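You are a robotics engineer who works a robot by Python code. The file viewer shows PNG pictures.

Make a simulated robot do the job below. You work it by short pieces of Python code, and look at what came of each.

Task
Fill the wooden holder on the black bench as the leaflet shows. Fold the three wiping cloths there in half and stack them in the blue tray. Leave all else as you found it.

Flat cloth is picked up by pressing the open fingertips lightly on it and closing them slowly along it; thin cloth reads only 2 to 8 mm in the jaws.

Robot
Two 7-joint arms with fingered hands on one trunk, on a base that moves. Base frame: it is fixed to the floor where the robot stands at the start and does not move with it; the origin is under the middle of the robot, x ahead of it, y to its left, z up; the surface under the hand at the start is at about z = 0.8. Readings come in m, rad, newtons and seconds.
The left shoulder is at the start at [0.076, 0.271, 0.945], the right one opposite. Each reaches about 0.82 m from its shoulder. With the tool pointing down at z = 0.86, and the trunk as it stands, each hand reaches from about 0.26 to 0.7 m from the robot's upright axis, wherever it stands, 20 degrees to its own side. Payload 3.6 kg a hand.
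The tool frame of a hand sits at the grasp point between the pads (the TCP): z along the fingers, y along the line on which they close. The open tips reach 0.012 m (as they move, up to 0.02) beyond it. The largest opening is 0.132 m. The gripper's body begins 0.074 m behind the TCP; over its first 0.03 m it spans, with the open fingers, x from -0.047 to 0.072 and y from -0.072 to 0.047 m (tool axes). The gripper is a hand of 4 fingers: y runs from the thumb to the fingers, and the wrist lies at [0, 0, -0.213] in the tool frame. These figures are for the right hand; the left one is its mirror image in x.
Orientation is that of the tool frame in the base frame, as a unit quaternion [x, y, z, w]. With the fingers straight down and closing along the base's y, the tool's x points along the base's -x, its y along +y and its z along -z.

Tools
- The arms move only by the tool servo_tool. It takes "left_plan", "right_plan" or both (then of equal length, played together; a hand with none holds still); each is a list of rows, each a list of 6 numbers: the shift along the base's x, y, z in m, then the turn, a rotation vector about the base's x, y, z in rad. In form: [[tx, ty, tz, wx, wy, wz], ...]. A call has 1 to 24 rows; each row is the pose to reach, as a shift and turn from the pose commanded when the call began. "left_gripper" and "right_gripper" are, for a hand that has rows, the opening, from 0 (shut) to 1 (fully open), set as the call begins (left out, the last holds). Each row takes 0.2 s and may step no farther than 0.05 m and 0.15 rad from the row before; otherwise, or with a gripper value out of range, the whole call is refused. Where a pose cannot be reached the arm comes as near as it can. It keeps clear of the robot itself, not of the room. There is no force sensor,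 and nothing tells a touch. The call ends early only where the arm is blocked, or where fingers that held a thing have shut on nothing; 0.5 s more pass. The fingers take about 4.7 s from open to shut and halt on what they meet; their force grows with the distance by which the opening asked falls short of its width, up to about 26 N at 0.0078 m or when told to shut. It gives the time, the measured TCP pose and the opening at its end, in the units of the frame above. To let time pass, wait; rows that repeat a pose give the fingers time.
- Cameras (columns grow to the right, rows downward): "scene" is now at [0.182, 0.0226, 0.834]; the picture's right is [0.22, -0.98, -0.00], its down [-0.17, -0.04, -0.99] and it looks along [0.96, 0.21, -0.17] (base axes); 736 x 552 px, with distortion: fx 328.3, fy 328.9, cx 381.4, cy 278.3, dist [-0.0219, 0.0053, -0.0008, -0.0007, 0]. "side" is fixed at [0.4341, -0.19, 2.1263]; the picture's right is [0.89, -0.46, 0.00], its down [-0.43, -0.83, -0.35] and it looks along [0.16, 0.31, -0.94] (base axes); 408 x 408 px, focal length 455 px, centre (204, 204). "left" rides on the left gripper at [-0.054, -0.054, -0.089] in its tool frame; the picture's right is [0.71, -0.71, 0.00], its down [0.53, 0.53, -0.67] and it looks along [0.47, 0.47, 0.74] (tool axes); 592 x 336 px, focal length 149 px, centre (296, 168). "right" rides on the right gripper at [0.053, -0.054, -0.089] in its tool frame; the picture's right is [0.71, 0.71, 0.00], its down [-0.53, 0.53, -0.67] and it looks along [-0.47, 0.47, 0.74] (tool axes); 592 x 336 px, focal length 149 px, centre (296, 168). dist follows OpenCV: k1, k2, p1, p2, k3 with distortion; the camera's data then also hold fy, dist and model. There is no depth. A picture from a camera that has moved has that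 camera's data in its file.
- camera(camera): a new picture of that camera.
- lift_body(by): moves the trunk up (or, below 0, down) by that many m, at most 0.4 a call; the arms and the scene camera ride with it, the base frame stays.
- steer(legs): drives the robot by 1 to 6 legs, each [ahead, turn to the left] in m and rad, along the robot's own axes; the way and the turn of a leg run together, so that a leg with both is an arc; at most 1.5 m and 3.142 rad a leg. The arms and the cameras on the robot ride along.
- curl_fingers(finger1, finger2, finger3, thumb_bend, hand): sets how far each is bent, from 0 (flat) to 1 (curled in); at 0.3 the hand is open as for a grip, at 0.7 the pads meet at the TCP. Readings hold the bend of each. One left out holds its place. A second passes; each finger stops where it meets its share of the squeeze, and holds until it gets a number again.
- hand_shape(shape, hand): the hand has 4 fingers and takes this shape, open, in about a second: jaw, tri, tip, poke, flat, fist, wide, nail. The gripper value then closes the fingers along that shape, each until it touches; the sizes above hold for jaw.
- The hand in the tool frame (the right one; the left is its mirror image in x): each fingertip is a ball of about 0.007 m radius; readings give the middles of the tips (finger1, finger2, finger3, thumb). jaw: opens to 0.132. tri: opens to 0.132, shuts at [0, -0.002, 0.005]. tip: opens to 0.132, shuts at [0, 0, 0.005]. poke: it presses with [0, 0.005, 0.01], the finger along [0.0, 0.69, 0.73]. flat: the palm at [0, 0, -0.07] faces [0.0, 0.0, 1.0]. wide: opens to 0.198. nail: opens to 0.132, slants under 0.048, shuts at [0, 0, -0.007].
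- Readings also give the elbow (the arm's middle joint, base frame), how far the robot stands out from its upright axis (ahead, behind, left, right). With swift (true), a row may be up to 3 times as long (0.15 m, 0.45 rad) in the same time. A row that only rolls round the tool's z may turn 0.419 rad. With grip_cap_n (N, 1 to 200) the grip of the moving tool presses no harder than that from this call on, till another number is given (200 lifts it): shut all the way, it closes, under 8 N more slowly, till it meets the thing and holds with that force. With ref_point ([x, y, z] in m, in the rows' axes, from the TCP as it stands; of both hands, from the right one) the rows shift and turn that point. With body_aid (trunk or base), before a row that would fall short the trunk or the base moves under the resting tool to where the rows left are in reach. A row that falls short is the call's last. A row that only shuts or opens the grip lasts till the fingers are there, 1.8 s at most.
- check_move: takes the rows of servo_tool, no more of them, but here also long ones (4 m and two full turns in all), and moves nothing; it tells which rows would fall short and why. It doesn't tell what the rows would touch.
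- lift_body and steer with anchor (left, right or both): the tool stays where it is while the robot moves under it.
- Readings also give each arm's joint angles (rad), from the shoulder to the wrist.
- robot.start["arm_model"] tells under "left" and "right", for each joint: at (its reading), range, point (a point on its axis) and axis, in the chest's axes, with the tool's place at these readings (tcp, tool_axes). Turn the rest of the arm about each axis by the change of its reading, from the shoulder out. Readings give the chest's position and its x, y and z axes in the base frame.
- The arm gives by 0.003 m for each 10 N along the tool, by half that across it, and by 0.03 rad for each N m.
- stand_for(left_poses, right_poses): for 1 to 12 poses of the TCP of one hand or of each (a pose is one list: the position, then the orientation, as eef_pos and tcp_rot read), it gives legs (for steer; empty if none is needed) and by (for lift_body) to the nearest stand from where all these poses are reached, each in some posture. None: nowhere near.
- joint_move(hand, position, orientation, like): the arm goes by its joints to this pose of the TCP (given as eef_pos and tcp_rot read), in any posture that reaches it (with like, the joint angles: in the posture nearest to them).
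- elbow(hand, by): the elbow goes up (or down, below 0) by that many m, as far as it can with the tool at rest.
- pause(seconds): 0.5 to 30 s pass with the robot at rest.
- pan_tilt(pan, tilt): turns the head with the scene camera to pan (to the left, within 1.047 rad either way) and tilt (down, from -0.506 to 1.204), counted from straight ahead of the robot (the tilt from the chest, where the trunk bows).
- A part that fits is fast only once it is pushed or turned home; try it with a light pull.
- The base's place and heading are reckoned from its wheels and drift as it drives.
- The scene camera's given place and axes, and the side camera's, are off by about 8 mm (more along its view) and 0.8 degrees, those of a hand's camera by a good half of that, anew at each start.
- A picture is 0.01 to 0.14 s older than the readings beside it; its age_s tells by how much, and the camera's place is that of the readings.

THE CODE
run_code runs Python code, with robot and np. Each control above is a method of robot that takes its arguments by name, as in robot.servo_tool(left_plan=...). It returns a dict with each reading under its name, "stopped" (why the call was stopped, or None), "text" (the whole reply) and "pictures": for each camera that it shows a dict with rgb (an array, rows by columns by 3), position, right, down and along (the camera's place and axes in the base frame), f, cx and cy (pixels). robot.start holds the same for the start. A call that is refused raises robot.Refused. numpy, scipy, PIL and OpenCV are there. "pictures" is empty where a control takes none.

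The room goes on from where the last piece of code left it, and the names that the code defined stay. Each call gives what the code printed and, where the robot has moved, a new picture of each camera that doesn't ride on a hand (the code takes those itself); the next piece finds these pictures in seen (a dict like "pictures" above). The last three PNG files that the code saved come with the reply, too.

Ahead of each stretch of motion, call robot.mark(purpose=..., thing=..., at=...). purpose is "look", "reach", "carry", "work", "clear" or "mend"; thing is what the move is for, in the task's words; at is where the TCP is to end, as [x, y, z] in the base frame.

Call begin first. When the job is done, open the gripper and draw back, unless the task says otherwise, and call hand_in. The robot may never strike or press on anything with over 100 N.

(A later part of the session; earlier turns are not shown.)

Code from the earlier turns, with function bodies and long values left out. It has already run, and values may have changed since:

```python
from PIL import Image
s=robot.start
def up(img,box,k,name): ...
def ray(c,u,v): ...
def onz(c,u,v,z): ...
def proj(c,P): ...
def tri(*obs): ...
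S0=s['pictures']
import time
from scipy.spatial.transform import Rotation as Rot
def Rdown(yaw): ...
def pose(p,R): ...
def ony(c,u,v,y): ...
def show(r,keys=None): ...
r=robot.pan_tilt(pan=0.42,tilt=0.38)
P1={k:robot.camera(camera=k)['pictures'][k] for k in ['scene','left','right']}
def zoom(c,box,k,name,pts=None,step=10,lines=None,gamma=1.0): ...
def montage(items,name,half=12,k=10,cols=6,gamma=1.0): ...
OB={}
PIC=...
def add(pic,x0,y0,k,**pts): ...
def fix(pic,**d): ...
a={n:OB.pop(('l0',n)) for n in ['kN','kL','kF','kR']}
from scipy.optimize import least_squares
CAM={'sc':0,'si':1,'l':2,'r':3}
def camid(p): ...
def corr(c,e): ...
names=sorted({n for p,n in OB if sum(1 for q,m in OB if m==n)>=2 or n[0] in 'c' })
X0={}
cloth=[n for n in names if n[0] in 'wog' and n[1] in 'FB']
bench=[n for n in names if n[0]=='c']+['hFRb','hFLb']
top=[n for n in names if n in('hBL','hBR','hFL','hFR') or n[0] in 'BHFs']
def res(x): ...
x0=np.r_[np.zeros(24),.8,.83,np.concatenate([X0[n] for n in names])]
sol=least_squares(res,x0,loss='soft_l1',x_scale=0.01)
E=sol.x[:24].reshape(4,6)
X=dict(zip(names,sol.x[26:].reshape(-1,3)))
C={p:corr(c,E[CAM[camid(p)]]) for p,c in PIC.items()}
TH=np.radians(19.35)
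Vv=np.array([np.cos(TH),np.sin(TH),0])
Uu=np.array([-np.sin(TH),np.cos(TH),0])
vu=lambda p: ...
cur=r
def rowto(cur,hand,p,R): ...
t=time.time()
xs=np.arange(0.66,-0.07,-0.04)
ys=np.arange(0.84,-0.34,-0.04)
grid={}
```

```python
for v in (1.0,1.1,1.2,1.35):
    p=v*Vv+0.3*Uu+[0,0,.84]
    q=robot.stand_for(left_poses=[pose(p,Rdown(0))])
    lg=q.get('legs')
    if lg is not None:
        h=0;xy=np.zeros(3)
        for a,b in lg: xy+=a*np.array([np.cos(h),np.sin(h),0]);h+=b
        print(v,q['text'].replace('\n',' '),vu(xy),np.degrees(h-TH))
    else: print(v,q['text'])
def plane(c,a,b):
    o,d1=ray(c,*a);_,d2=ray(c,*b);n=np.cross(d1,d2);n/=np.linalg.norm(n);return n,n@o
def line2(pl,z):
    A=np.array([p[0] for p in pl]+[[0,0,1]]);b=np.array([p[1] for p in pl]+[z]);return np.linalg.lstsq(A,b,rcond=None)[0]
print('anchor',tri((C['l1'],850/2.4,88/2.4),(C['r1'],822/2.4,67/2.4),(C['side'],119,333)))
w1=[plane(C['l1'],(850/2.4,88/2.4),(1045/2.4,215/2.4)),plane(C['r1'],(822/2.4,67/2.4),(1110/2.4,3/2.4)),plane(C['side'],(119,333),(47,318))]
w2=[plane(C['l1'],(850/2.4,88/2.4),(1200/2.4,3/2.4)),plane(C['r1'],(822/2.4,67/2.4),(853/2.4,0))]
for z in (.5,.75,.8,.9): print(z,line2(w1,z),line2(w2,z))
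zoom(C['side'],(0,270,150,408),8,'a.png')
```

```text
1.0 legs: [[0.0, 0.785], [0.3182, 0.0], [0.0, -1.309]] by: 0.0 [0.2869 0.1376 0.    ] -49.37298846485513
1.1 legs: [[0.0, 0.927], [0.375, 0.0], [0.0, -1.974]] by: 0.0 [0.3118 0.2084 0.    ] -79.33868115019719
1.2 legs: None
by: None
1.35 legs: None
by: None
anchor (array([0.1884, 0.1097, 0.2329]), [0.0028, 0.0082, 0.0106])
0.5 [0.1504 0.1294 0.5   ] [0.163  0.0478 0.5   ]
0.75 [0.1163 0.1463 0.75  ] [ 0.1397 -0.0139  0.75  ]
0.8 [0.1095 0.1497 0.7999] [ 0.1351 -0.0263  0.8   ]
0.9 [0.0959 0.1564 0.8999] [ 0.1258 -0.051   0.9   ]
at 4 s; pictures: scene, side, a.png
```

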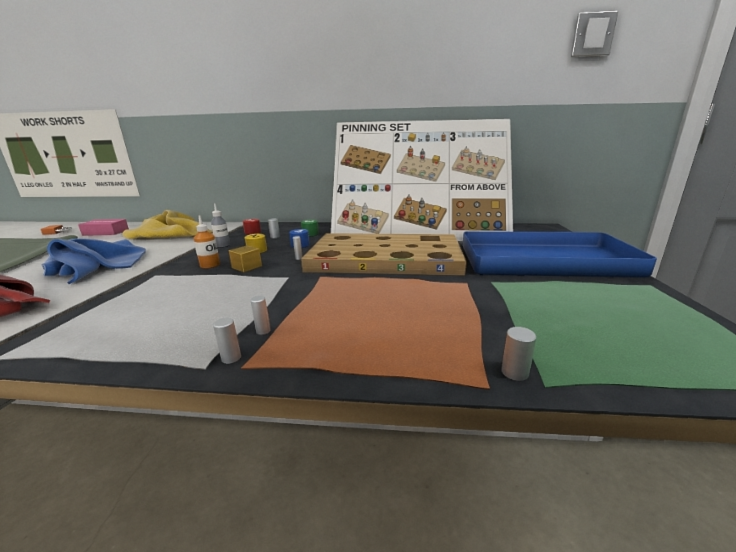

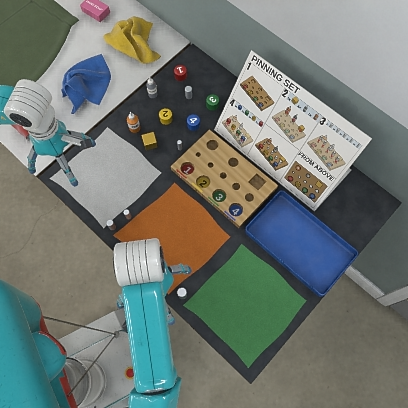

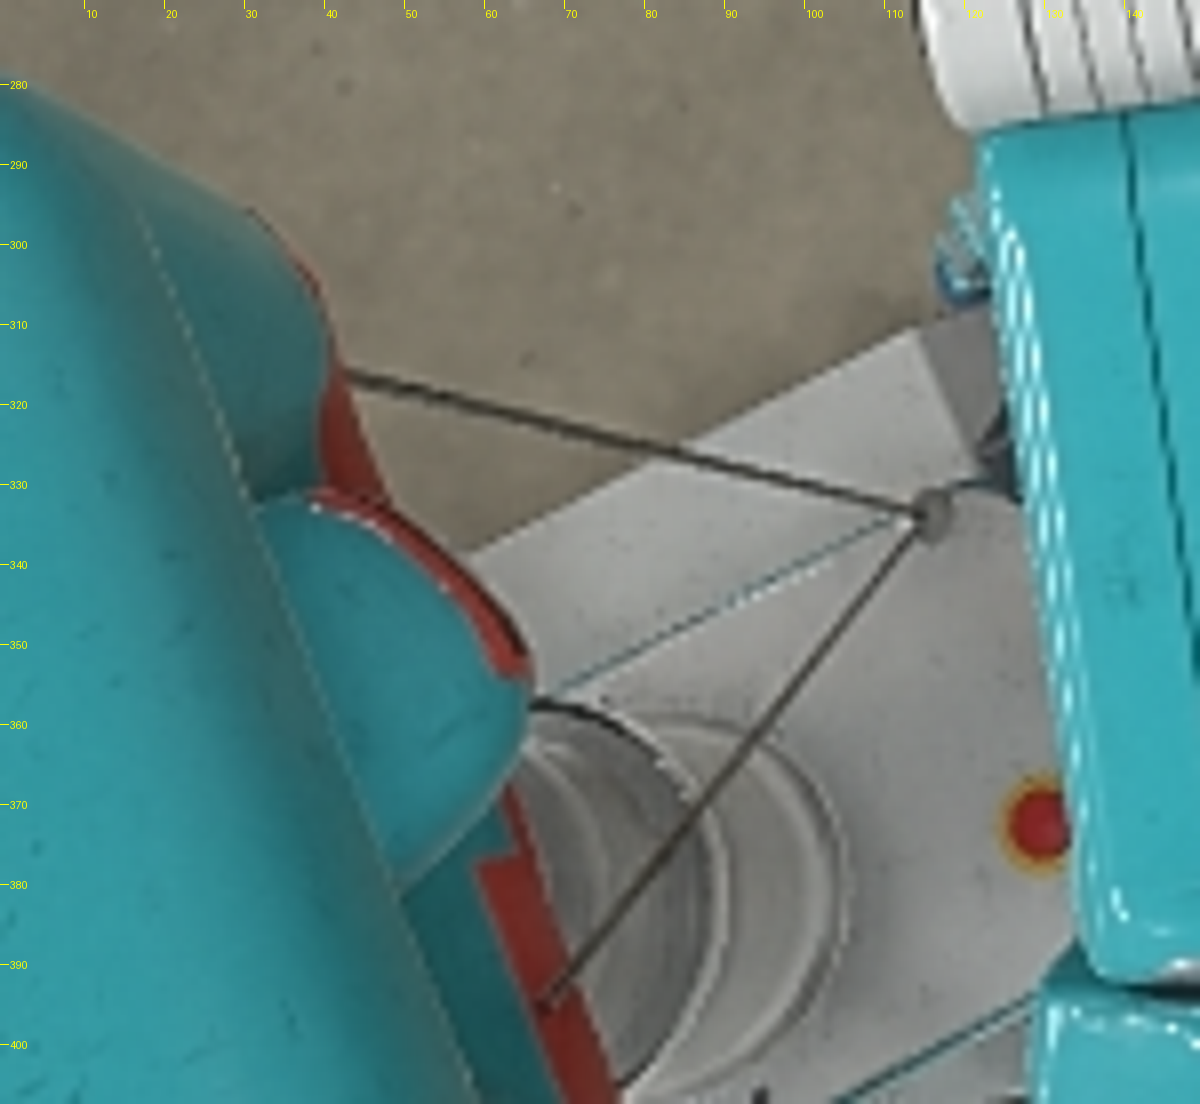

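```python
ECAM={'scene':E[0].copy(),'side':E[1].copy(),'left':E[2].copy(),'right':E[3].copy()}
def Wp(v,u,z): return v*Vv+u*Uu+np.array([0,0,z])
tgt=Wp(.225,.1,0); x,y,h=cur['robot x, y, heading']
a=np.arctan2(tgt[1]-y,tgt[0]-x); d=np.hypot(tgt[1]-y,tgt[0]-x)
legs=[[0,float(a-h)],[float(d),0],[0,float(TH-np.radians(45)-a)]];print(legs)
robot.mark(purpose="reach",thing="brass block for the wooden holder",at=[0.601,0.521,0.84])
cur=robot.steer(legs=legs); print(cur['stopped'])
cur=robot.pan_tilt(pan=0.95,tilt=0.38); show(cur)
def cam(k): return robot.camera(camera=k)['pictures'][k]
P2={k:cam(k) for k in ['scene','left','right']}
up(P2['left']['rgb'],(0,0,592,336),2.4,'a.png')
```

```text
[[0, 0.7615851322929363], [0.24809418668816044, 0], [0, -1.2092620854294818]]
None
time_s: 12.6
left_eef_pos: [0.6827, 0.3765, 1.1962]
left_tcp_rot: [0.232, 0.973, 0.0, 0.002]
left_width: 0.1319
left_shape: jaw
left_bend: [0.3, 0.3, 0.3, 0.3]
left_fingertips: [[-0.073, 0.0, 0.0044], [-0.0005, 0.0735, 0.0051], [0.073, -0.0001, 0.005], [0.0002, -0.0723, 0.0052]]
left_joint angles: [1.967, 1.571, -1.222, 1.775, -1.018, 2.014, -0.806]
left_elbow: [0.574, 0.6078, 1.2731]
right_eef_pos: [0.5697, 0.0146, 1.2318]
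right_tcp_rot: [0.228, 0.974, 0.002, 0.0]
right_width: 0.1319
right_shape: jaw
right_bend: [0.3, 0.3, 0.3, 0.3]
right_fingertips: [[0.0716, -0.0012, 0.0048], [0.0002, 0.0718, 0.0048], [-0.0732, 0.0003, 0.0049], [0.0001, -0.0737, 0.0054]]
right_joint angles: [2.159, 0.419, -1.077, 1.014, 1.97, -2.014, -0.344]
right_elbow: [0.366, -0.1431, 1.312]
trunk travel left (down, up): [-0.39, 0.286]
robot x, y, heading: [0.1891, 0.1989, -0.455]
stands out: [0.5, 0.26, 0.61, 0.34]
chest position: [0.2018, 0.195, 1.1127]
chest axes: [[0.8951, -0.4438, -0.0431], [0.4442, 0.8959, -0.0001], [0.0387, -0.0191, 0.9991]]
head pan, tilt: [0.949, 0.382]
at 13 s; pictures: scene, side, a.png
```

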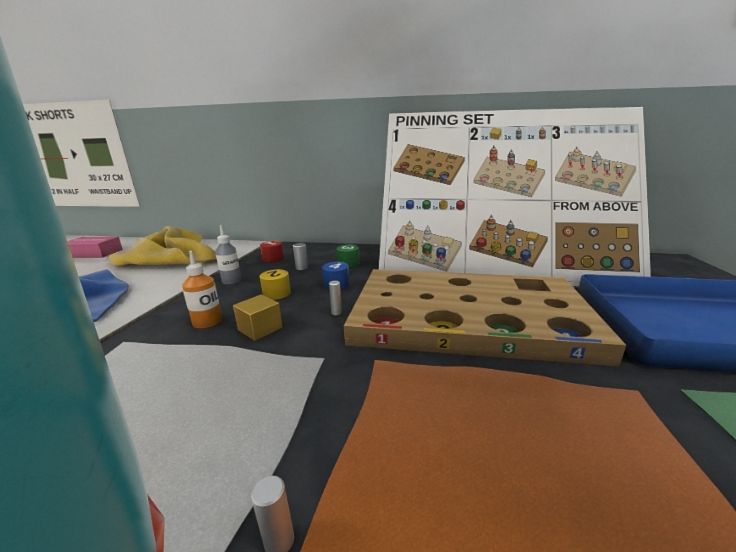

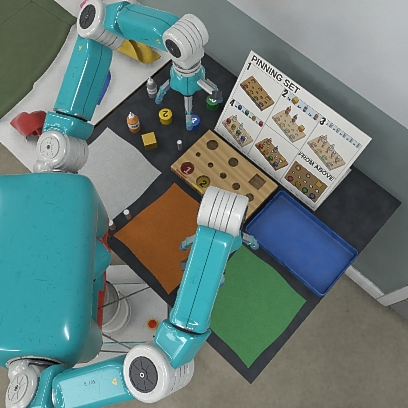

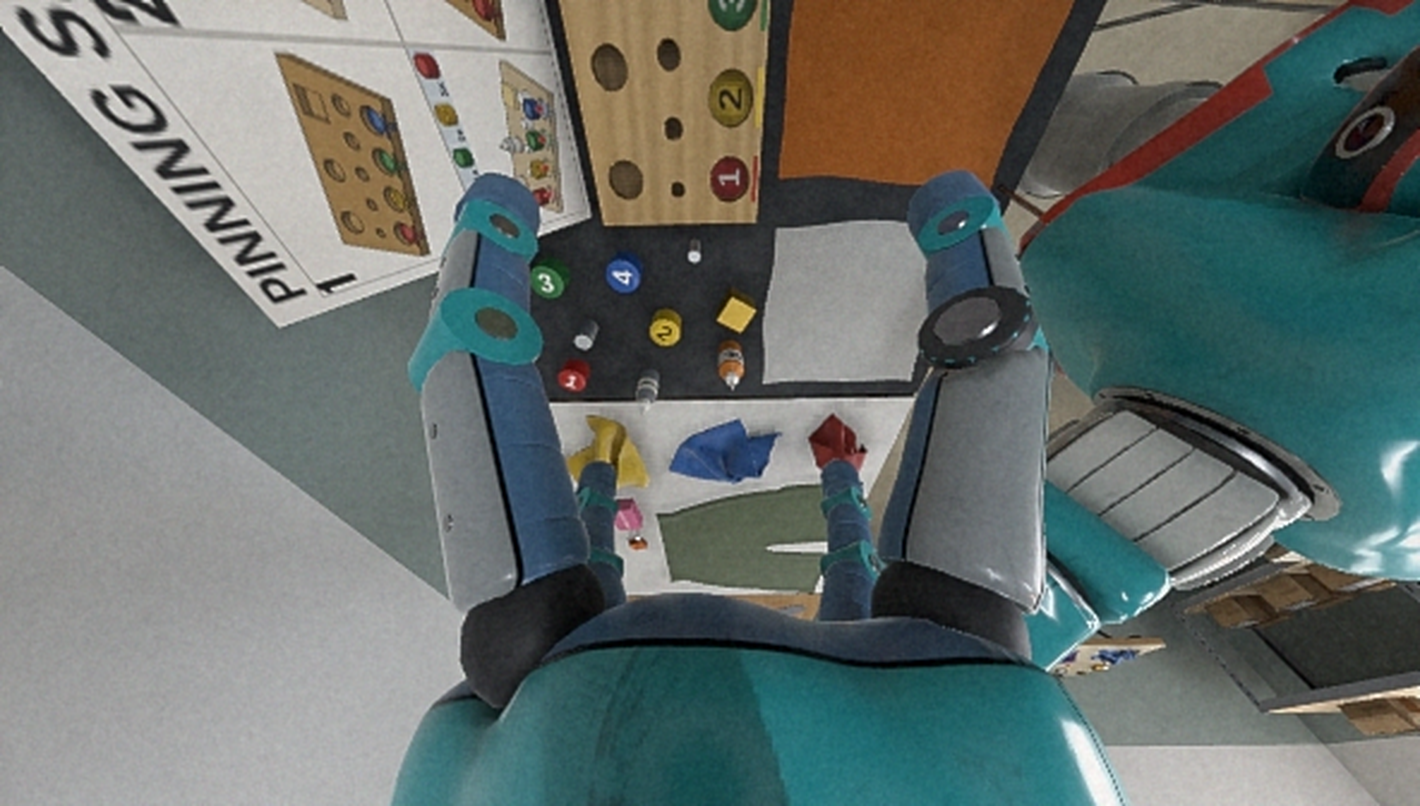

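```python
from scipy.ndimage import map_coordinates, gaussian_filter1d
Z0=0.7992
# model lives in bench frame (v,u,z); T=(dv,du,dtheta) maps it into the reckoned base frame
def toW(P,T=(0,0,0)):
    P=np.atleast_2d(P).astype(float); c,s_=np.cos(T[2]),np.sin(T[2]); a=P[:,0]-.81;b=P[:,1]-.03
    v=.81+c*a-s_*b+T[0];u=.03+s_*a+c*b+T[1]
    return v[:,None]*Vv+u[:,None]*Uu+P[:,2:3]*np.array([0,0,1.])
def camB(c,T=(0,0,0)):
    R=Rot.from_euler('z',TH+T[2]).as_matrix(); o=toW([0,0,0],T)[0]
    d=dict(c); d['position']=R.T@(np.array(c['position'])-o)
    for k in('right','down','along'): d[k]=R.T@np.array(c[k])
    return d
def circ(cx,cy,z,r,n=40,a0=0,a1=2*np.pi):
    a=a0+(np.arange(n)+.5)/n*(a1-a0)
    return np.c_[cx+r*np.cos(a),cy+r*np.sin(a),np.full(n,z)],np.c_[-np.sin(a),np.cos(a),np.zeros(n)]
def seg(A,B,n=20,m=0.08):
    A=np.array(A,float);B=np.array(B,float);t=np.linspace(m,1-m,n)[:,None]
    return A+(B-A)*t,np.tile((B-A)/np.linalg.norm(B-A),(n,1))
def cat(L): return np.vstack([l[0] for l in L]),np.vstack([l[1] for l in L])
def cyl(c,cx,cy,z0,z1,r,top=True,bot=True,sides=True,n=24):
    o=c['position'];az=np.arctan2(o[1]-cy,o[0]-cx);D=np.hypot(o[0]-cx,o[1]-cy);h=np.arccos(min(r/D,.99))
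    L=[]
    if top: L.append(circ(cx,cy,z1,r,n,az+h,az+2*np.pi-h))
    if bot: L.append(circ(cx,cy,z0,r,n,az-h,az+h))
    if sides:
        for s_ in(-1,1): L.append(seg([cx+r*np.cos(az+s_*h),cy+r*np.sin(az+s_*h),z0],[cx+r*np.cos(az+s_*h),cy+r*np.sin(az+s_*h),z1],n//2,.1))
    return cat(L)
def edges(c,P,Tn,w=2.5,thr=6):
    uv=proj(c,P);t=proj(c,P+1e-4*Tn)-uv;t/=np.linalg.norm(t,axis=1,keepdims=True)+1e-12;nn=np.c_[t[:,1],-t[:,0]]
    st=.25;ss=np.arange(-w-1.5,w+1.5+1e-6,st);img=c['rgb'].astype(float)
    prof=0
    for off in(-.7,0,.7):
        Q=uv[:,None,:]+ss[None,:,None]*nn[:,None,:]+off*t[:,None,:]
        prof=prof+np.stack([map_coordinates(img[:,:,k],[Q[...,1],Q[...,0]],order=1,mode='nearest') for k in range(3)],-1)/3
    g=np.linalg.norm(gaussian_filter1d(prof,2.0,axis=1,order=1),axis=2)/st/np.sqrt(3)
    gi=g.copy();gi[:,np.abs(ss)>w]=0
    i=np.argmax(gi*np.exp(-.5*(ss/(w*1.2))**2),1);k=np.arange(len(i))
    for _ in range(3): i=np.clip(i+np.where(g[k,i+1]>g[k,i],1,np.where(g[k,i-1]>g[k,i],-1,0)),1,len(ss)-2)
    a,b,cc=g[k,i-1],g[k,i],g[k,i+1];sub=np.clip(.5*(a-cc)/(a-2*b+cc-1e-9),-1,1)
    s0=ss[i]+sub*st
    H,W=img.shape[:2]
    ok=(b>thr)&(np.abs(s0)<w)&(uv[:,0]>3)&(uv[:,0]<W-4)&(uv[:,1]>3)&(uv[:,1]<H-4)&(((P-c['position'])@c['along'])>0.01)
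    ca=prof[k,np.clip(i-6,0,len(ss)-1)];cb=prof[k,np.clip(i+6,0,len(ss)-1)]
    return uv+s0[:,None]*nn,nn,ok,ca,cb
def iswood(col):
    r,g,b=col.T
    return (r>85)&(g>.68*r)&(g<.92*r)&(b>.3*r)&(b<.72*r)
HM=dict(v0=.7203,v1=.9005,u0=-.1137,u1=.1757,zh=.8255)
HOLE={n:[*vu(X[n])[:2],r_] for n,r_ in dict(B1=.018,B2=.016,F1=.0205,F2=.0205,F3=.0205,F4=.0205,H1=.0072,H2=.0087,H3=.0102,H4=.0117,H5=.0132).items()}
SQ=[.8666,-.0585,.0203]
def holder_curves(HM,HOLE,SQ,skip=()):
    z=HM['zh'];L=[]
    cs=[[HM['v0'],HM['u0'],z],[HM['v1'],HM['u0'],z],[HM['v1'],HM['u1'],z],[HM['v0'],HM['u1'],z]]
    for i in range(4):
        if 'e%d'%i not in skip: L.append(seg(cs[i],cs[(i+1)%4],40,.03))
    for n,(a,b,r_) in HOLE.items():
        if n not in skip: L.append(circ(a,b,z,r_,32 if r_>.015 else 20))
    if 'SQ' not in skip:
        a,b,h=SQ;cs=[[a-h,b-h,z],[a+h,b-h,z],[a+h,b+h,z],[a-h,b+h,z]]
        for i in range(4): L.append(seg(cs[i],cs[(i+1)%4],10,.12))
    return cat(L)
TA=np.zeros(3)
c=camB(corr(P2['scene'],ECAM['scene']),TA)
zoom(c,(330,255,640,380),4.5,'a.png',pts=proj(c,holder_curves(HM,HOLE,SQ)[0]),step=20)
c=camB(corr(P2['left'],ECAM['left']),TA)
zoom(c,(210,0,340,180),6,'b.png',pts=proj(c,holder_curves(HM,HOLE,SQ)[0]),step=20)
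```

```text
at 13 s; pictures: a.png, b.png
```

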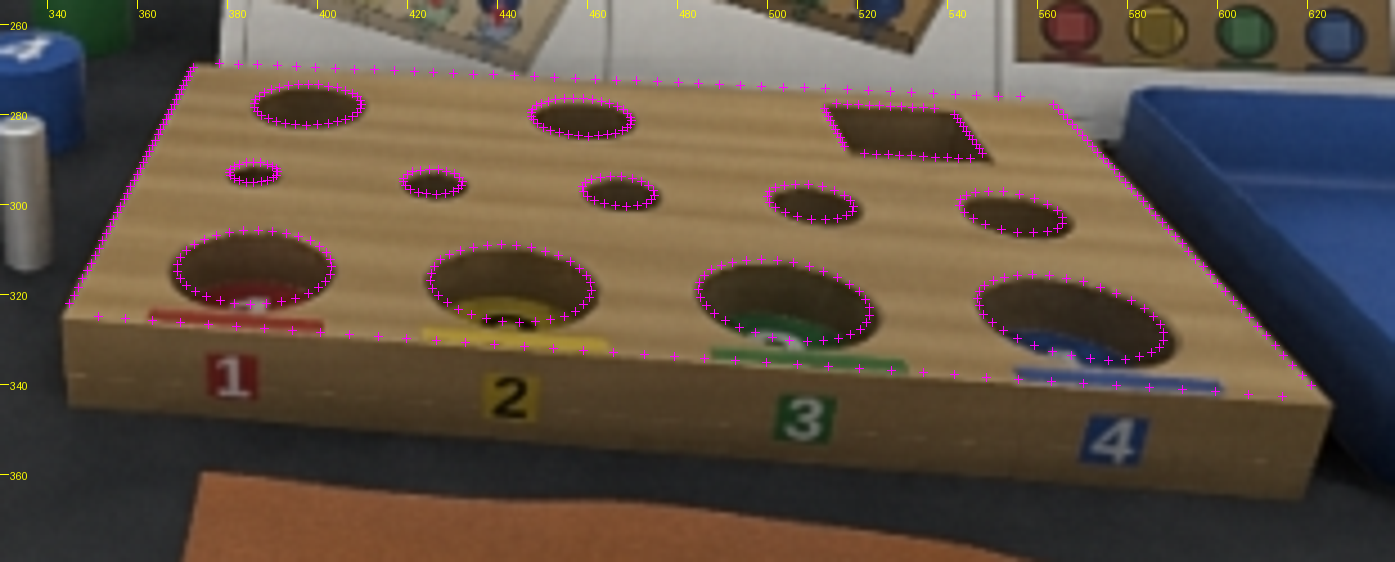

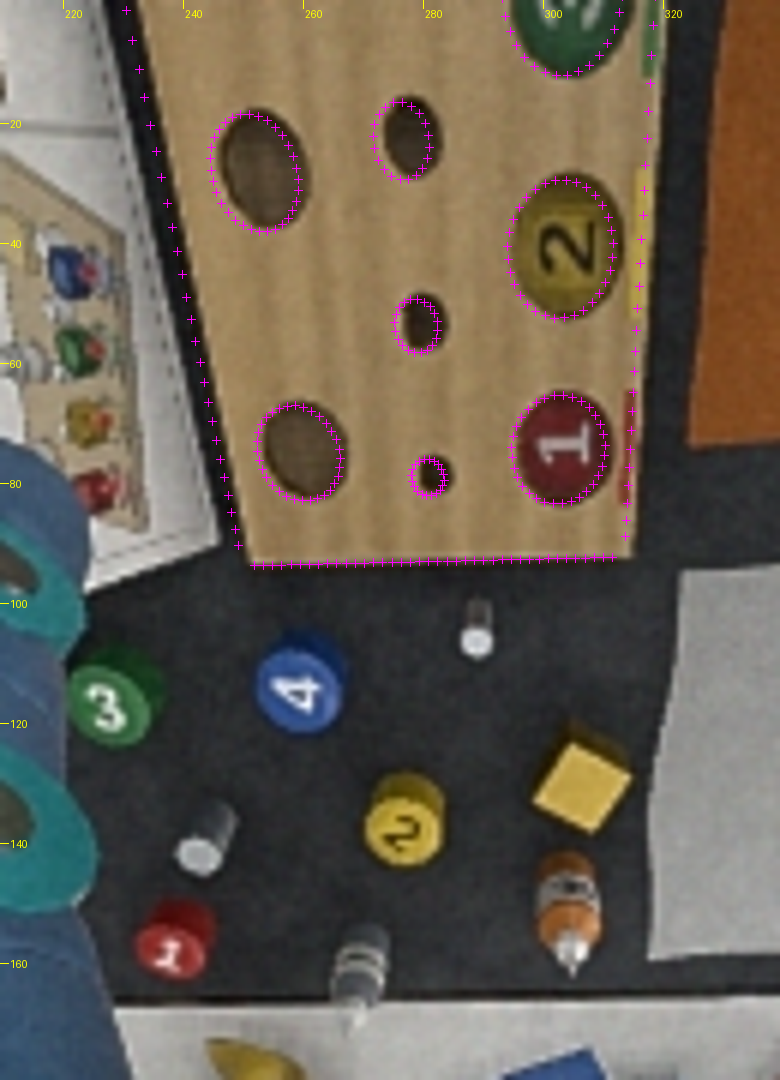

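```python
OBJ={}
for n,r_ in dict(p1=.0105,p2=.006,p3=.0075,p4=.009,p5=.012).items(): OBJ[n]=[*vu(X[n])[:2],r_,.046]
for n in('red','yel','gr','blue'): OBJ[n]=[*vu(X[n])[:2],.0195,.034]
OBJ['oil']=[*vu(X['oil'])[:2],.017,.055];OBJ['grey']=[*vu(X['grey'])[:2],.015,.055]
kc=np.mean([vu(X[k]) for k in('kL','kN','kR','kF')],0)
BLK=[kc[0],kc[1],np.radians(-29.5),.0195,.035]
def blk_curves(c,B,z0=Z0,bot=True):
    cx,cy,a,h,H=B;cs=[np.array([cx+h*2**.5*np.cos(a+np.pi/4+i*np.pi/2),cy+h*2**.5*np.sin(a+np.pi/4+i*np.pi/2)]) for i in range(4)]
    vis=[];L=[]
    for i in range(4):
        m=(cs[i]+cs[(i+1)%4])/2;vis.append(np.dot(m-[cx,cy],c['position'][:2]-m)>0)
    for i in range(4):
        A,Bq=cs[i],cs[(i+1)%4]
        if not vis[i]: L.append(seg([*A,z0+H],[*Bq,z0+H],10,.15))
        elif bot: L.append(seg([*A,z0],[*Bq,z0],10,.15))
        if vis[i]!=vis[i-1]: L.append(seg([*A,z0],[*A,z0+H],8,.15))
    return cat(L)
PP={'sc1':(P1['scene'],'scene',0),'side':(P1['side'],'side',0),'sc2':(P2['scene'],'scene',1),'l2':(P2['left'],'left',1),'l1':(P1['left'],'left',0),'sc0':(S0['scene'],'scene',0)}
use={'sc1':['H','p1','p3','p4','p5','oil','blk','p2','yel','grey'],'side':['H','p1','p2','red','yel','gr','blue','blk','oil','grey'],'sc2':['H','p1','p2','p3','red','yel','gr','blue','oil','grey','blk'],'l2':['H','red','yel','blue','blk','p1','p2','oil','grey'],'l1':['red','yel','blk']}
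hn=list(HOLE);on=list(OBJ)
def unpack(x):
    i=0
    def take(n):
        nonlocal i; i+=n; return x[i-n:i]
    e={p:take(6) for p in use}; T=take(3); hm=dict(zip(HM,take(5))); ho={n:take(3) for n in hn}; sq=take(3); ob={n:take(4) for n in on}; bk=take(5)
    return e,T,hm,ho,sq,ob,bk
def model(p,n,c,hm,ho,sq,ob,bk):
    if n=='H': return holder_curves(hm,ho,sq,skip=('e3',) if p.startswith('sc') and 0 else ())
    if n=='blk': return blk_curves(c,bk)
    a,b,r_,h=ob[n]
    if n in('oil','grey'): return cyl(c,a,b,Z0,Z0+.052,r_,top=False)
    return cyl(c,a,b,Z0,Z0+h,r_)
def pcam(p,e,T):
    c,k,st=PP[p]; return camB(corr(c,ECAM[k]+e[p]),T if st else (0,0,0))
x=np.r_[np.zeros(6*len(use)),np.zeros(3),list(HM.values()),np.ravel([HOLE[n] for n in hn]),SQ,np.ravel([OBJ[n] for n in on]),BLK];xi=x.copy()
for it in range(4):
    e,T,hm,ho,sq,ob,bk=unpack(x);ED={}
    for p in use:
        c=pcam(p,e,T)
        for n in use[p]:
            q,nn,ok,ca,cb=edges(c,*model(p,n,c,hm,ho,sq,ob,bk),w=2.2 if it<2 else 1.3,thr=4)
            if n=='H': ok&=iswood(ca)|iswood(cb)
            ED[p,n]=(q,nn,ok)
    def rs(x):
        e,T,hm,ho,sq,ob,bk=unpack(x);r=[]
        for p in use:
            c=pcam(p,e,T)
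            for n in use[p]:
                q,nn,ok=ED[p,n];P,_=model(p,n,c,hm,ho,sq,ob,bk)
                r.append((((proj(c,P)-q)*nn).sum(1)/.25)[ok])
        r=np.concatenate(r);r=np.sign(r)*np.sqrt(2*np.log1p(r*r/2))
        pr=[e[p]/np.r_[[.0015]*3,[.002]*3]*(3 if p in('side','sc1') else 1) for p in use]
        return np.r_[r,np.concatenate(pr),(x-xi)[6*len(use):]/.01,(hm['zh']-.8255)/.0003]
    so=least_squares(rs,x,x_scale=.001,max_nfev=8);x=so.x
    print(it,len(so.fun),np.sqrt(np.mean(so.fun**2)))
e,T,hm,ho,sq,ob,bk=unpack(x)
print('T',T,'\n',{p:np.r_[v[:3]*1000,np.degrees(v[3:])].round(2) for p,v in e.items()},'\n',hm)
for n in hn: print(n,ho[n],round(ho[n][2]*2000,1))
print(sq,sq[2]*2000)
for n in on: print(n,ob[n],round(ob[n][2]*2000,1))
print(bk,np.degrees(bk[2]),bk[3]*2000)
c=pcam('sc2',e,T)
zoom(c,(170,215,370,345),7,'a.png',pts=np.vstack([proj(c,model('sc2',n,c,hm,ho,sq,ob,bk)[0]) for n in use['sc2'][1:]]),step=20)
```

```text
0 4135 0.8756664105714903
1 4181 0.8280094515549282
2 4173 0.7197911588019262
3 4182 0.7209986062449154
T [-0.0039 -0.001  -0.0012] 
 {'sc1': array([-0.03,  0.95,  0.1 , -0.  ,  0.02, -0.05]), 'side': array([ 0.15,  0.04, -0.12,  0.02,  0.02,  0.06]), 'sc2': array([ 0.14,  1.22,  0.19,  0.  ,  0.  , -0.04]), 'l2': array([-0.34,  0.43, -0.21,  0.03, -0.08, -0.05]), 'l1': array([-1.3 , -0.15,  1.03,  0.03, -0.04, -0.02])} 
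 {'v0': np.float64(0.7214575832964791), 'v1': np.float64(0.902429621418925), 'u0': np.float64(-0.11432526841290483), 'u1': np.float64(0.17680342184883088), 'zh': np.float64(0.8240765576876378)}
B1 [0.8672 0.1312 0.0185] 37.1
B2 [0.867  0.0412 0.0161] 32.2
F1 [0.753  0.1332 0.0216] 43.2
F2 [0.753  0.0655 0.0218] 43.6
F3 [ 0.7528 -0.0024  0.0216] 43.2
F4 [ 0.7531 -0.0704  0.0216] 43.2
H1 [0.8112 0.1411 0.0074] 14.7
H2 [0.8111 0.0872 0.0091] 18.1
H3 [0.8111 0.0334 0.0106] 21.2
H4 [ 0.811  -0.0206  0.0121] 24.1
H5 [ 0.8113 -0.0748  0.0136] 27.2
[ 0.8681 -0.0588  0.0208] 41.53161838119699
p1 [0.9599 0.325  0.0113 0.044 ] 22.6
p2 [0.7957 0.2082 0.0068 0.0445] 13.6
p3 [0.5182 0.1609 0.0085 0.0441] 17.0
p4 [0.4611 0.1723 0.0099 0.0443] 19.9
p5 [ 0.4591 -0.1274  0.0129  0.0446] 25.9
red [1.0013 0.4036 0.0208 0.0316] 41.6
yel [0.8434 0.3189 0.0209 0.0325] 41.8
gr [0.9889 0.2417 0.0208 0.0323] 41.5
blue [0.8892 0.2361 0.0206 0.0327] 41.1
oil [0.749  0.3718 0.0182 0.055 ] 36.4
grey [0.883  0.4212 0.0158 0.055 ] 31.6
[ 0.7417  0.2923 -0.5301  0.0197  0.0348] -30.371139771341387 39.42781642878683
at 13 s; pictures: a.png
```

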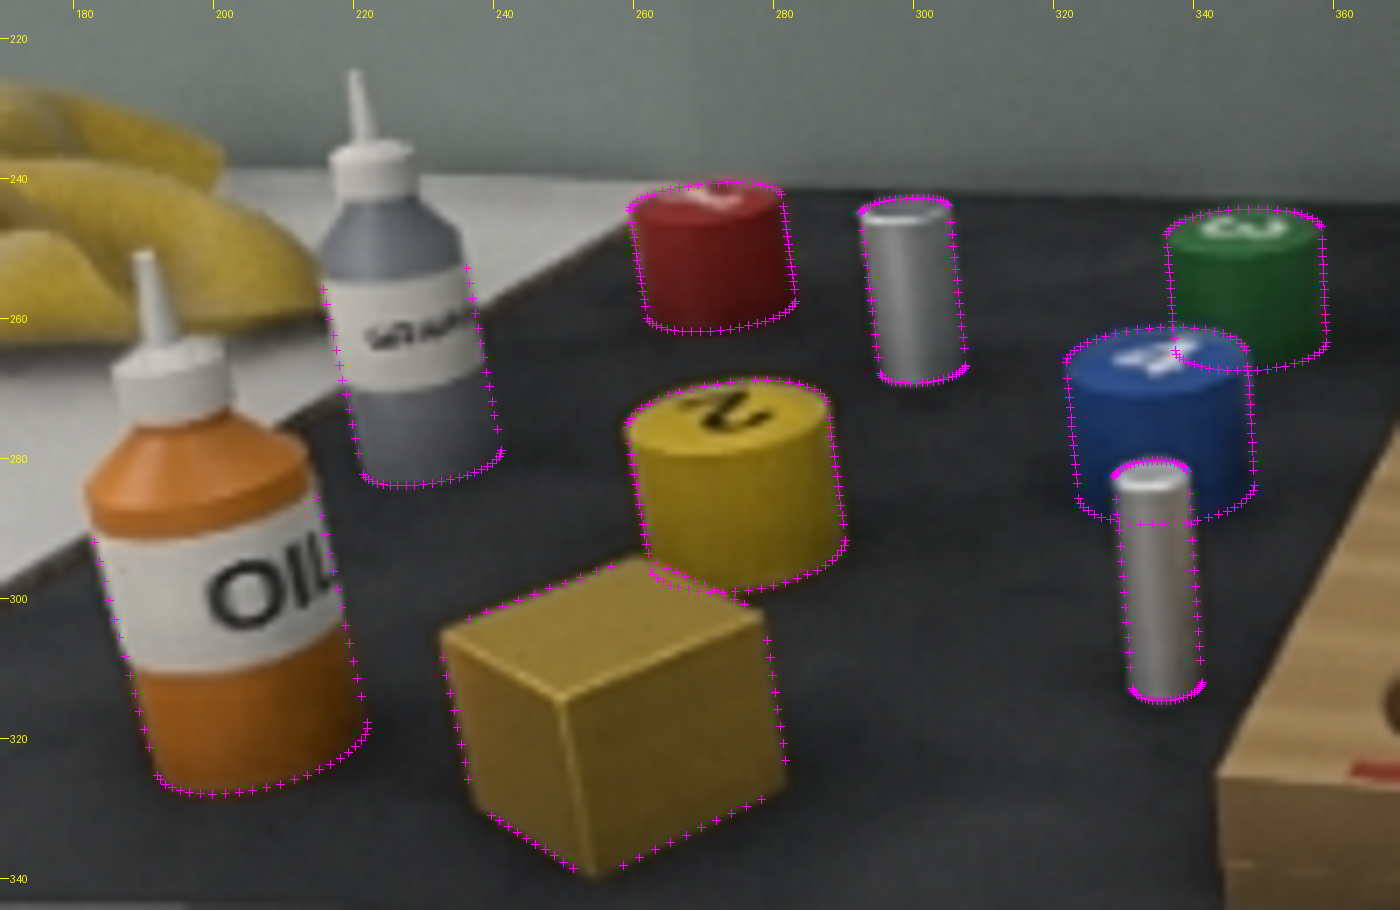

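```python
from scipy.spatial.transform import Slerp
HM={k:float(v) for k,v in hm.items()};HOLE={n:list(ho[n]) for n in hn};SQ=list(sq);OBJ={n:list(ob[n]) for n in on};BLK=list(bk);TA=T.copy();TT=TA.copy()
ECAM['scene']=ECAM['scene']+e['sc2'];ECAM['left']=ECAM['left']+e['l2']
def W(v,u,z): return toW([v,u,z],TT)[0]
def B(p):
    R=Rot.from_euler('z',TH+TT[2]).as_matrix(); return R.T@(np.array(p)-toW([0,0,0],TT)[0])
def RB(phi): return Rdown(phi+np.degrees(TH+TT[2]))
def now(h): return np.array(cur[h+'_eef_pos']),Rot.from_quat(cur[h+'_tcp_rot'])
def rob(x,y,z):
    a,b,h=cur['robot x, y, heading'];return np.array([a+x*np.cos(h)-y*np.sin(h),b+x*np.sin(h)+y*np.cos(h),z])
def dense(p0,R0,wps,blend):
    # wps: (pos,rot,vmax of the stretch that ends there)
    P=[np.array(p0)]+[np.array(w[0],float) for w in wps];Rs=[R0]+[w[1] for w in wps];V=[w[2] for w in wps]
    Ls=[np.linalg.norm(P[i+1]-P[i]) for i in range(len(wps))];n=len(wps)
    bl=[0]+[min(blend,Ls[i-1]*(.5 if i>1 else .7),Ls[i]*(.5 if i<n-1 else .7)) for i in range(1,n)]+[0]
    pts=[];key=[];vm=[]
    for i in range(n):
        L=max(Ls[i],1e-9);a=bl[i]/L;b=1-bl[i+1]/L
        for t in np.linspace(a,b,40): pts.append(P[i]+(P[i+1]-P[i])*t);key.append(i+t);vm.append(V[i])
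        if i<n-1:
            L2=max(Ls[i+1],1e-9);A=P[i]+(P[i+1]-P[i])*b;Cc=P[i+1]+(P[i+2]-P[i+1])*bl[i+1]/L2
            for t in np.linspace(0,1,22)[1:-1]:
                pts.append((1-t)**2*A+2*t*(1-t)*P[i+1]+t*t*Cc);key.append((1-t)**2*(i+b)+2*t*(1-t)*(i+1)+t*t*(i+1+bl[i+1]/L2));vm.append(V[i]*(1-t)+V[i+1]*t)
    sl=Slerp(np.arange(n+1),Rot.concatenate(Rs));key=np.clip(np.array(key),0,n)
    return np.array(pts),key,np.array(vm),sl
def timing(pts,key,vm,sl,ramp,wmax):
    R=sl(key);d=np.maximum(np.linalg.norm(np.diff(pts,axis=0),axis=1)/vm[1:],(R[1:]*R[:-1].inv()).magnitude()/wmax)
    return np.r_[0,np.cumsum(d+1e-9)]
def ease(L,N,ramp):
    t=np.linspace(0,N,N*20+1);rp=min(ramp,N/2);v=np.minimum(1,np.minimum(t,N-t)/rp);s_=np.r_[0,np.cumsum((v[1:]+v[:-1])/2)];return (s_/s_[-1]*L)[20::20]
def plan(h,wps,blend=.04,ramp=2,N=None,base=None,wmax=.13):
    p0,R0=base or now(h);pts,key,vm,sl=dense(p0,R0,wps,blend);S=timing(pts,key,vm,sl,ramp,wmax)
    n=int(np.ceil(S[-1]+ramp)) if S[-1]>ramp else max(2,int(np.ceil(2*np.sqrt(S[-1]*ramp))))
    N=max(n,N or 0);ss=ease(S[-1],N,ramp)
    p=np.c_[[np.interp(ss,S,pts[:,k]) for k in range(3)]].T;R=sl(np.interp(ss,S,key))
    return np.c_[p-p0,(R*R0.inv()).as_rotvec()]
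def brief():
    for h in('left','right'):
        p,R=now(h);M=Rot.from_euler('z',-(TH+TT[2])).as_matrix()@R.as_matrix()
        print(h,'vuz',B(p),'phi %.1f'%np.degrees(np.arctan2(-M[0,1],M[1,1])),'zaxis',M[:,2].round(3),'w',cur[h+'_width'],'q',cur[h+'_joint angles'])
    print('t',cur['time_s'],'stopped',cur['stopped'],'chest',cur['chest position'])
def run(left=None,right=None,lg=None,rg=None,check=True,**kw):
    global cur
    N=len(left if left is not None else right);k=int(np.ceil(N/24));cuts=np.linspace(0,N,k+1).round().astype(int)
    for j in range(k):
        a={}
        for h,rows in(('left',left),('right',right)):
            if rows is None: continue
            rows=np.array(rows,float);part=rows[cuts[j]:cuts[j+1]].copy()
            if j:
                b=rows[cuts[j]-1];part[:,:3]-=b[:3];part[:,3:]=(Rot.from_rotvec(part[:,3:])*Rot.from_rotvec(b[3:]).inv()).as_rotvec()
            a[h+'_plan']=part.tolist()
        if check:
            q=robot.check_move(**a)
            if not q['text'].startswith('every'): raise RuntimeError(q['text'])
        if lg is not None and j==0: a['left_gripper']=float(lg)
        if rg is not None and j==0: a['right_gripper']=float(rg)
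        cur=robot.servo_tool(**a,**kw)
        if cur['stopped']: print('STOPPED',cur['text']);break
    return cur
def go(h,wps,g=None,blend=.04,N=None,ramp=2,**kw):
    rows=plan(h,wps,blend,ramp,N)
    return run(**{h:rows,h[0]+'g':g},**kw)
def both(wl,wr,lg=None,rg=None,blend=.04,N=None,ramp=2,**kw):
    N=max(len(plan('left',wl,blend,ramp)),len(plan('right',wr,blend,ramp)),N or 0)
    return run(plan('left',wl,blend,ramp,N),plan('right',wr,blend,ramp,N),lg,rg,**kw)
def mark(purpose,thing,p): robot.mark(purpose=purpose,thing=thing,at=[round(float(a),4) for a in p])
G=lambda w:w/.132
phi=np.degrees(BLK[2])
mark('reach','brass block',W(BLK[0],BLK[1],.838))
both([(W(BLK[0],BLK[1]-.01,.97),RB(phi),.035),(W(BLK[0],BLK[1],.885),RB(phi),.025)],[(rob(.37,-.33,1.04),now('right')[1],.04)],lg=G(.062),N=14)
brief();print(cur['left_fingertips'])
HP=[]
def snap(h,tag=''):
    c=cam(h);c['tcp']=now(h);c['hand']=h;c['tips']=np.array(cur[h+'_fingertips']);c['T']=TT.copy();c['tag']=tag;HP.append(c);return c
def cb(c,k=None): return camB(corr(c,ECAM[k or c['hand']]),TT)
c=cb(snap('left','blk hover'))
tips=lambda h:np.array([B(now(h)[0]+now(h)[1].apply(t)) for t in cur[h+'_fingertips']])
zoom(c,(140,0,450,260),4.5,'a.png',pts=np.vstack([proj(c,blk_curves(c,BLK)[0]),proj(c,tips('left')),proj(c,cyl(c,*OBJ['oil'][:2],Z0,Z0+.05,.018)[0]),proj(c,cyl(c,*OBJ['yel'][:2],Z0,Z0+.032,.0208)[0])]),step=20)
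```

```text
left vuz [0.7408 0.2925 0.887 ] phi -30.2 zaxis [-0.003 -0.001 -1.   ] w 0.0619 q [1.4, 2.197, -1.761, 2.456, -1.56, 1.115, -0.799]
right vuz [ 0.2724 -0.3695  1.0412] phi -45.6 zaxis [ 0.005  0.004 -1.   ] w 0.1319 q [1.663, 1.562, -1.276, 2.121, 1.958, -1.611, -0.639]
t 16.4 stopped None chest [0.2015, 0.1951, 1.1124]
[[-0.0365, 0.0005, 0.0052], [0.0004, 0.0372, 0.0053], [0.0369, 0.0005, 0.0052], [0.0001, -0.0378, 0.0045]]
at 16 s; pictures: scene, side, a.png
```

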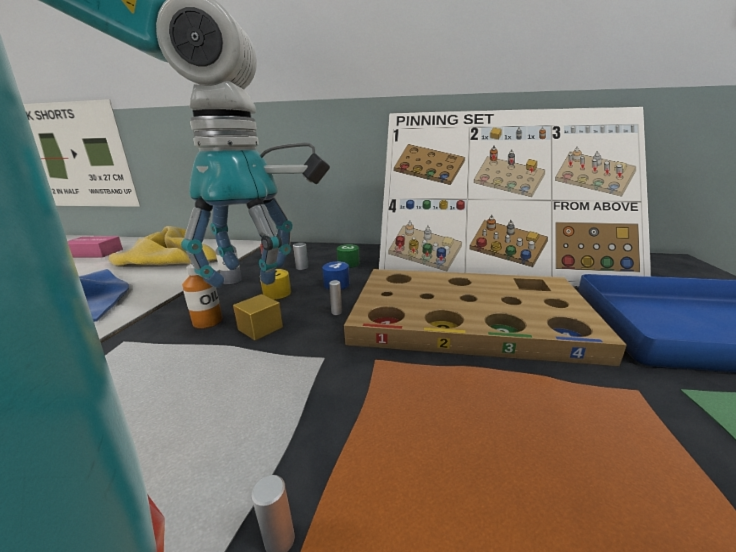

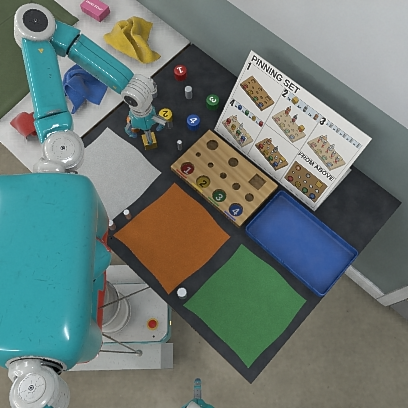

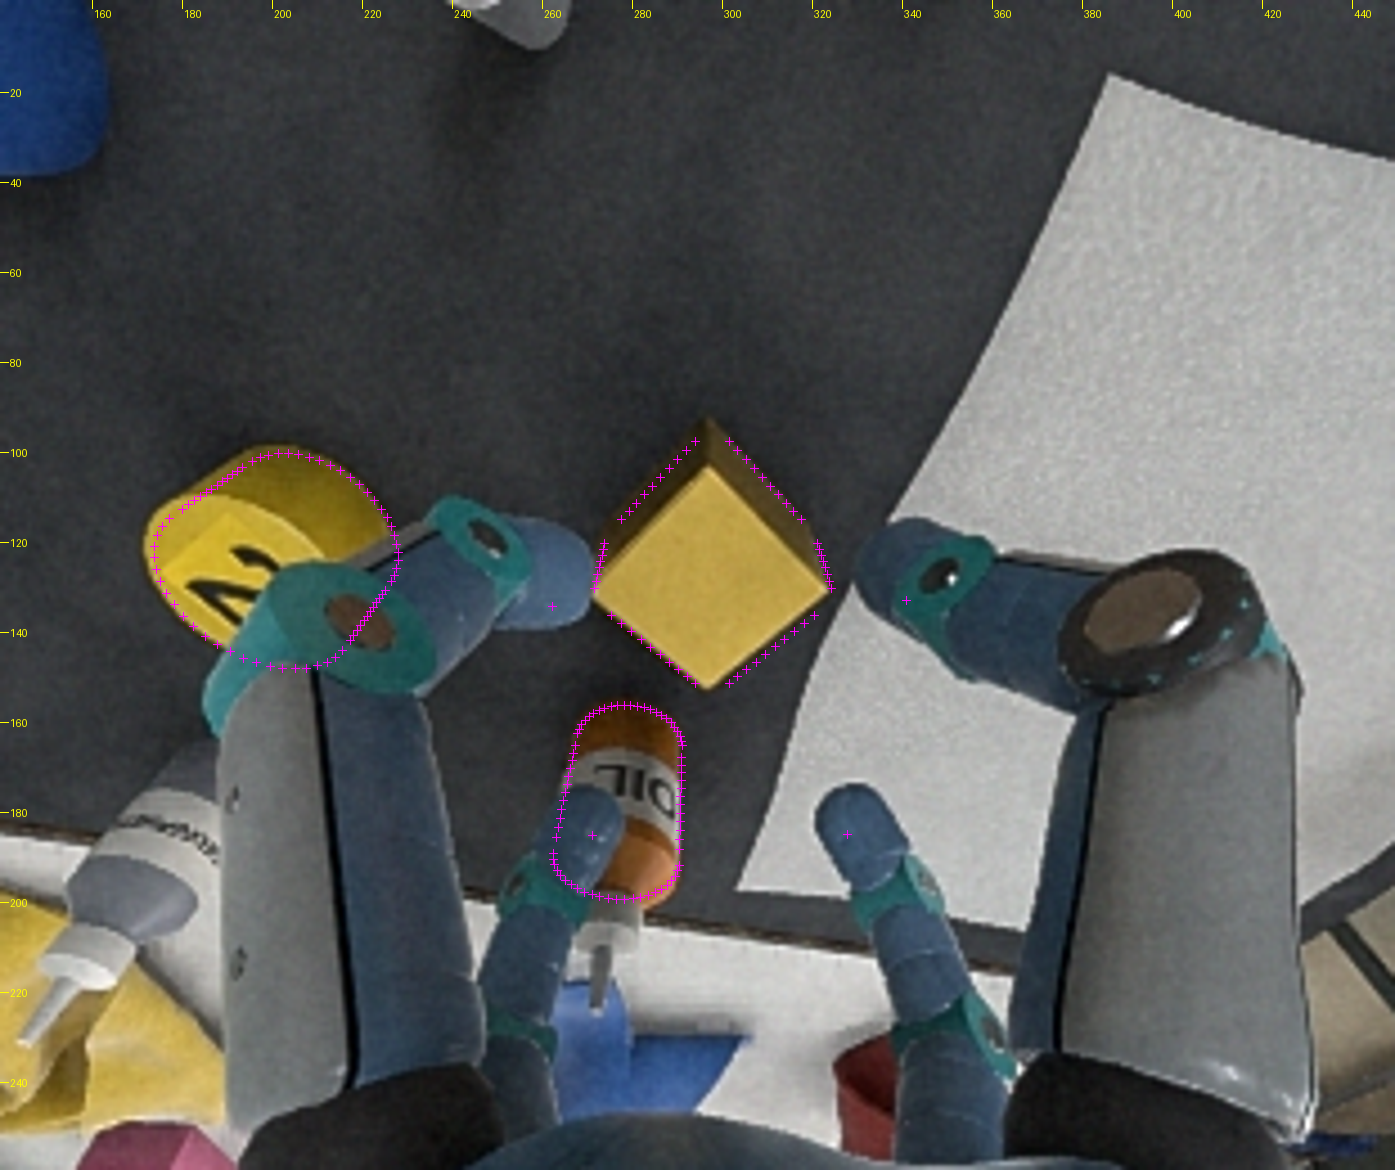

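```python
def camT(c,e):
    # camera in the tool frame
    p,R=c['tcp'];d=corr(c,e);Ri=R.inv()
    d['position']=Ri.apply(d['position']-p)
    for k in('right','down','along'): d[k]=Ri.apply(d[k])
    return d
def ball(c,P,r_,toward,n=24,span=75):
    d=P-c['position'];D=np.linalg.norm(d);d/=D;e1=toward-d*(toward@d);e1/=np.linalg.norm(e1);e2=np.cross(d,e1)
    a=np.radians(np.linspace(-span,span,n));rr=r_*np.sqrt(1-(r_/D)**2);cc=P-d*r_*r_/D
    return cc+rr*(np.cos(a)[:,None]*e1+np.sin(a)[:,None]*e2),-np.sin(a)[:,None]*e1+np.cos(a)[:,None]*e2
h1=HP[0]
h0=dict(P2['left']);h0['tcp']=(np.array([0.6827, 0.3765, 1.1962]),Rot.from_quat([0.232, 0.973, 0.0, 0.002]));h0['tips']=np.array(s['left_fingertips'])
print(camT(h1,np.zeros(6))['position'],camT(h0,np.zeros(6))['position'],ECAM['left'])
def balls(c,tp,r_=.007):
    L=[]
    for t in tp:
        rad=np.r_[t[:2]/np.linalg.norm(t[:2]),0];k=np.clip((.073-np.linalg.norm(t[:2]))/.04,0.1,1.5)
        L.append(ball(c,t,r_,np.array([0,0,1.])-rad*k))
    return cat(L)
e0=np.r_[0,0,0,ECAM['left'][3:]]
ims=[]
for hh in(h1,h0):
    c=camT(hh,e0);ims.append(zoom(c,(180,60,420,210),5.5,None,pts=np.vstack([proj(c,balls(c,hh['tips'])[0]),proj(c,hh['tips'])]),step=20))
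M=Image.new('RGB',(ims[0].width,ims[0].height*2));M.paste(ims[0],(0,0));M.paste(ims[1],(0,ims[0].height));M.save('a.png')
```

```text
[-0.0536 -0.0525 -0.0884] [-0.0533 -0.0526 -0.0885] [-0.0031 -0.0029  0.0017 -0.0005  0.0057  0.0033]
at 16 s; pictures: a.png
```

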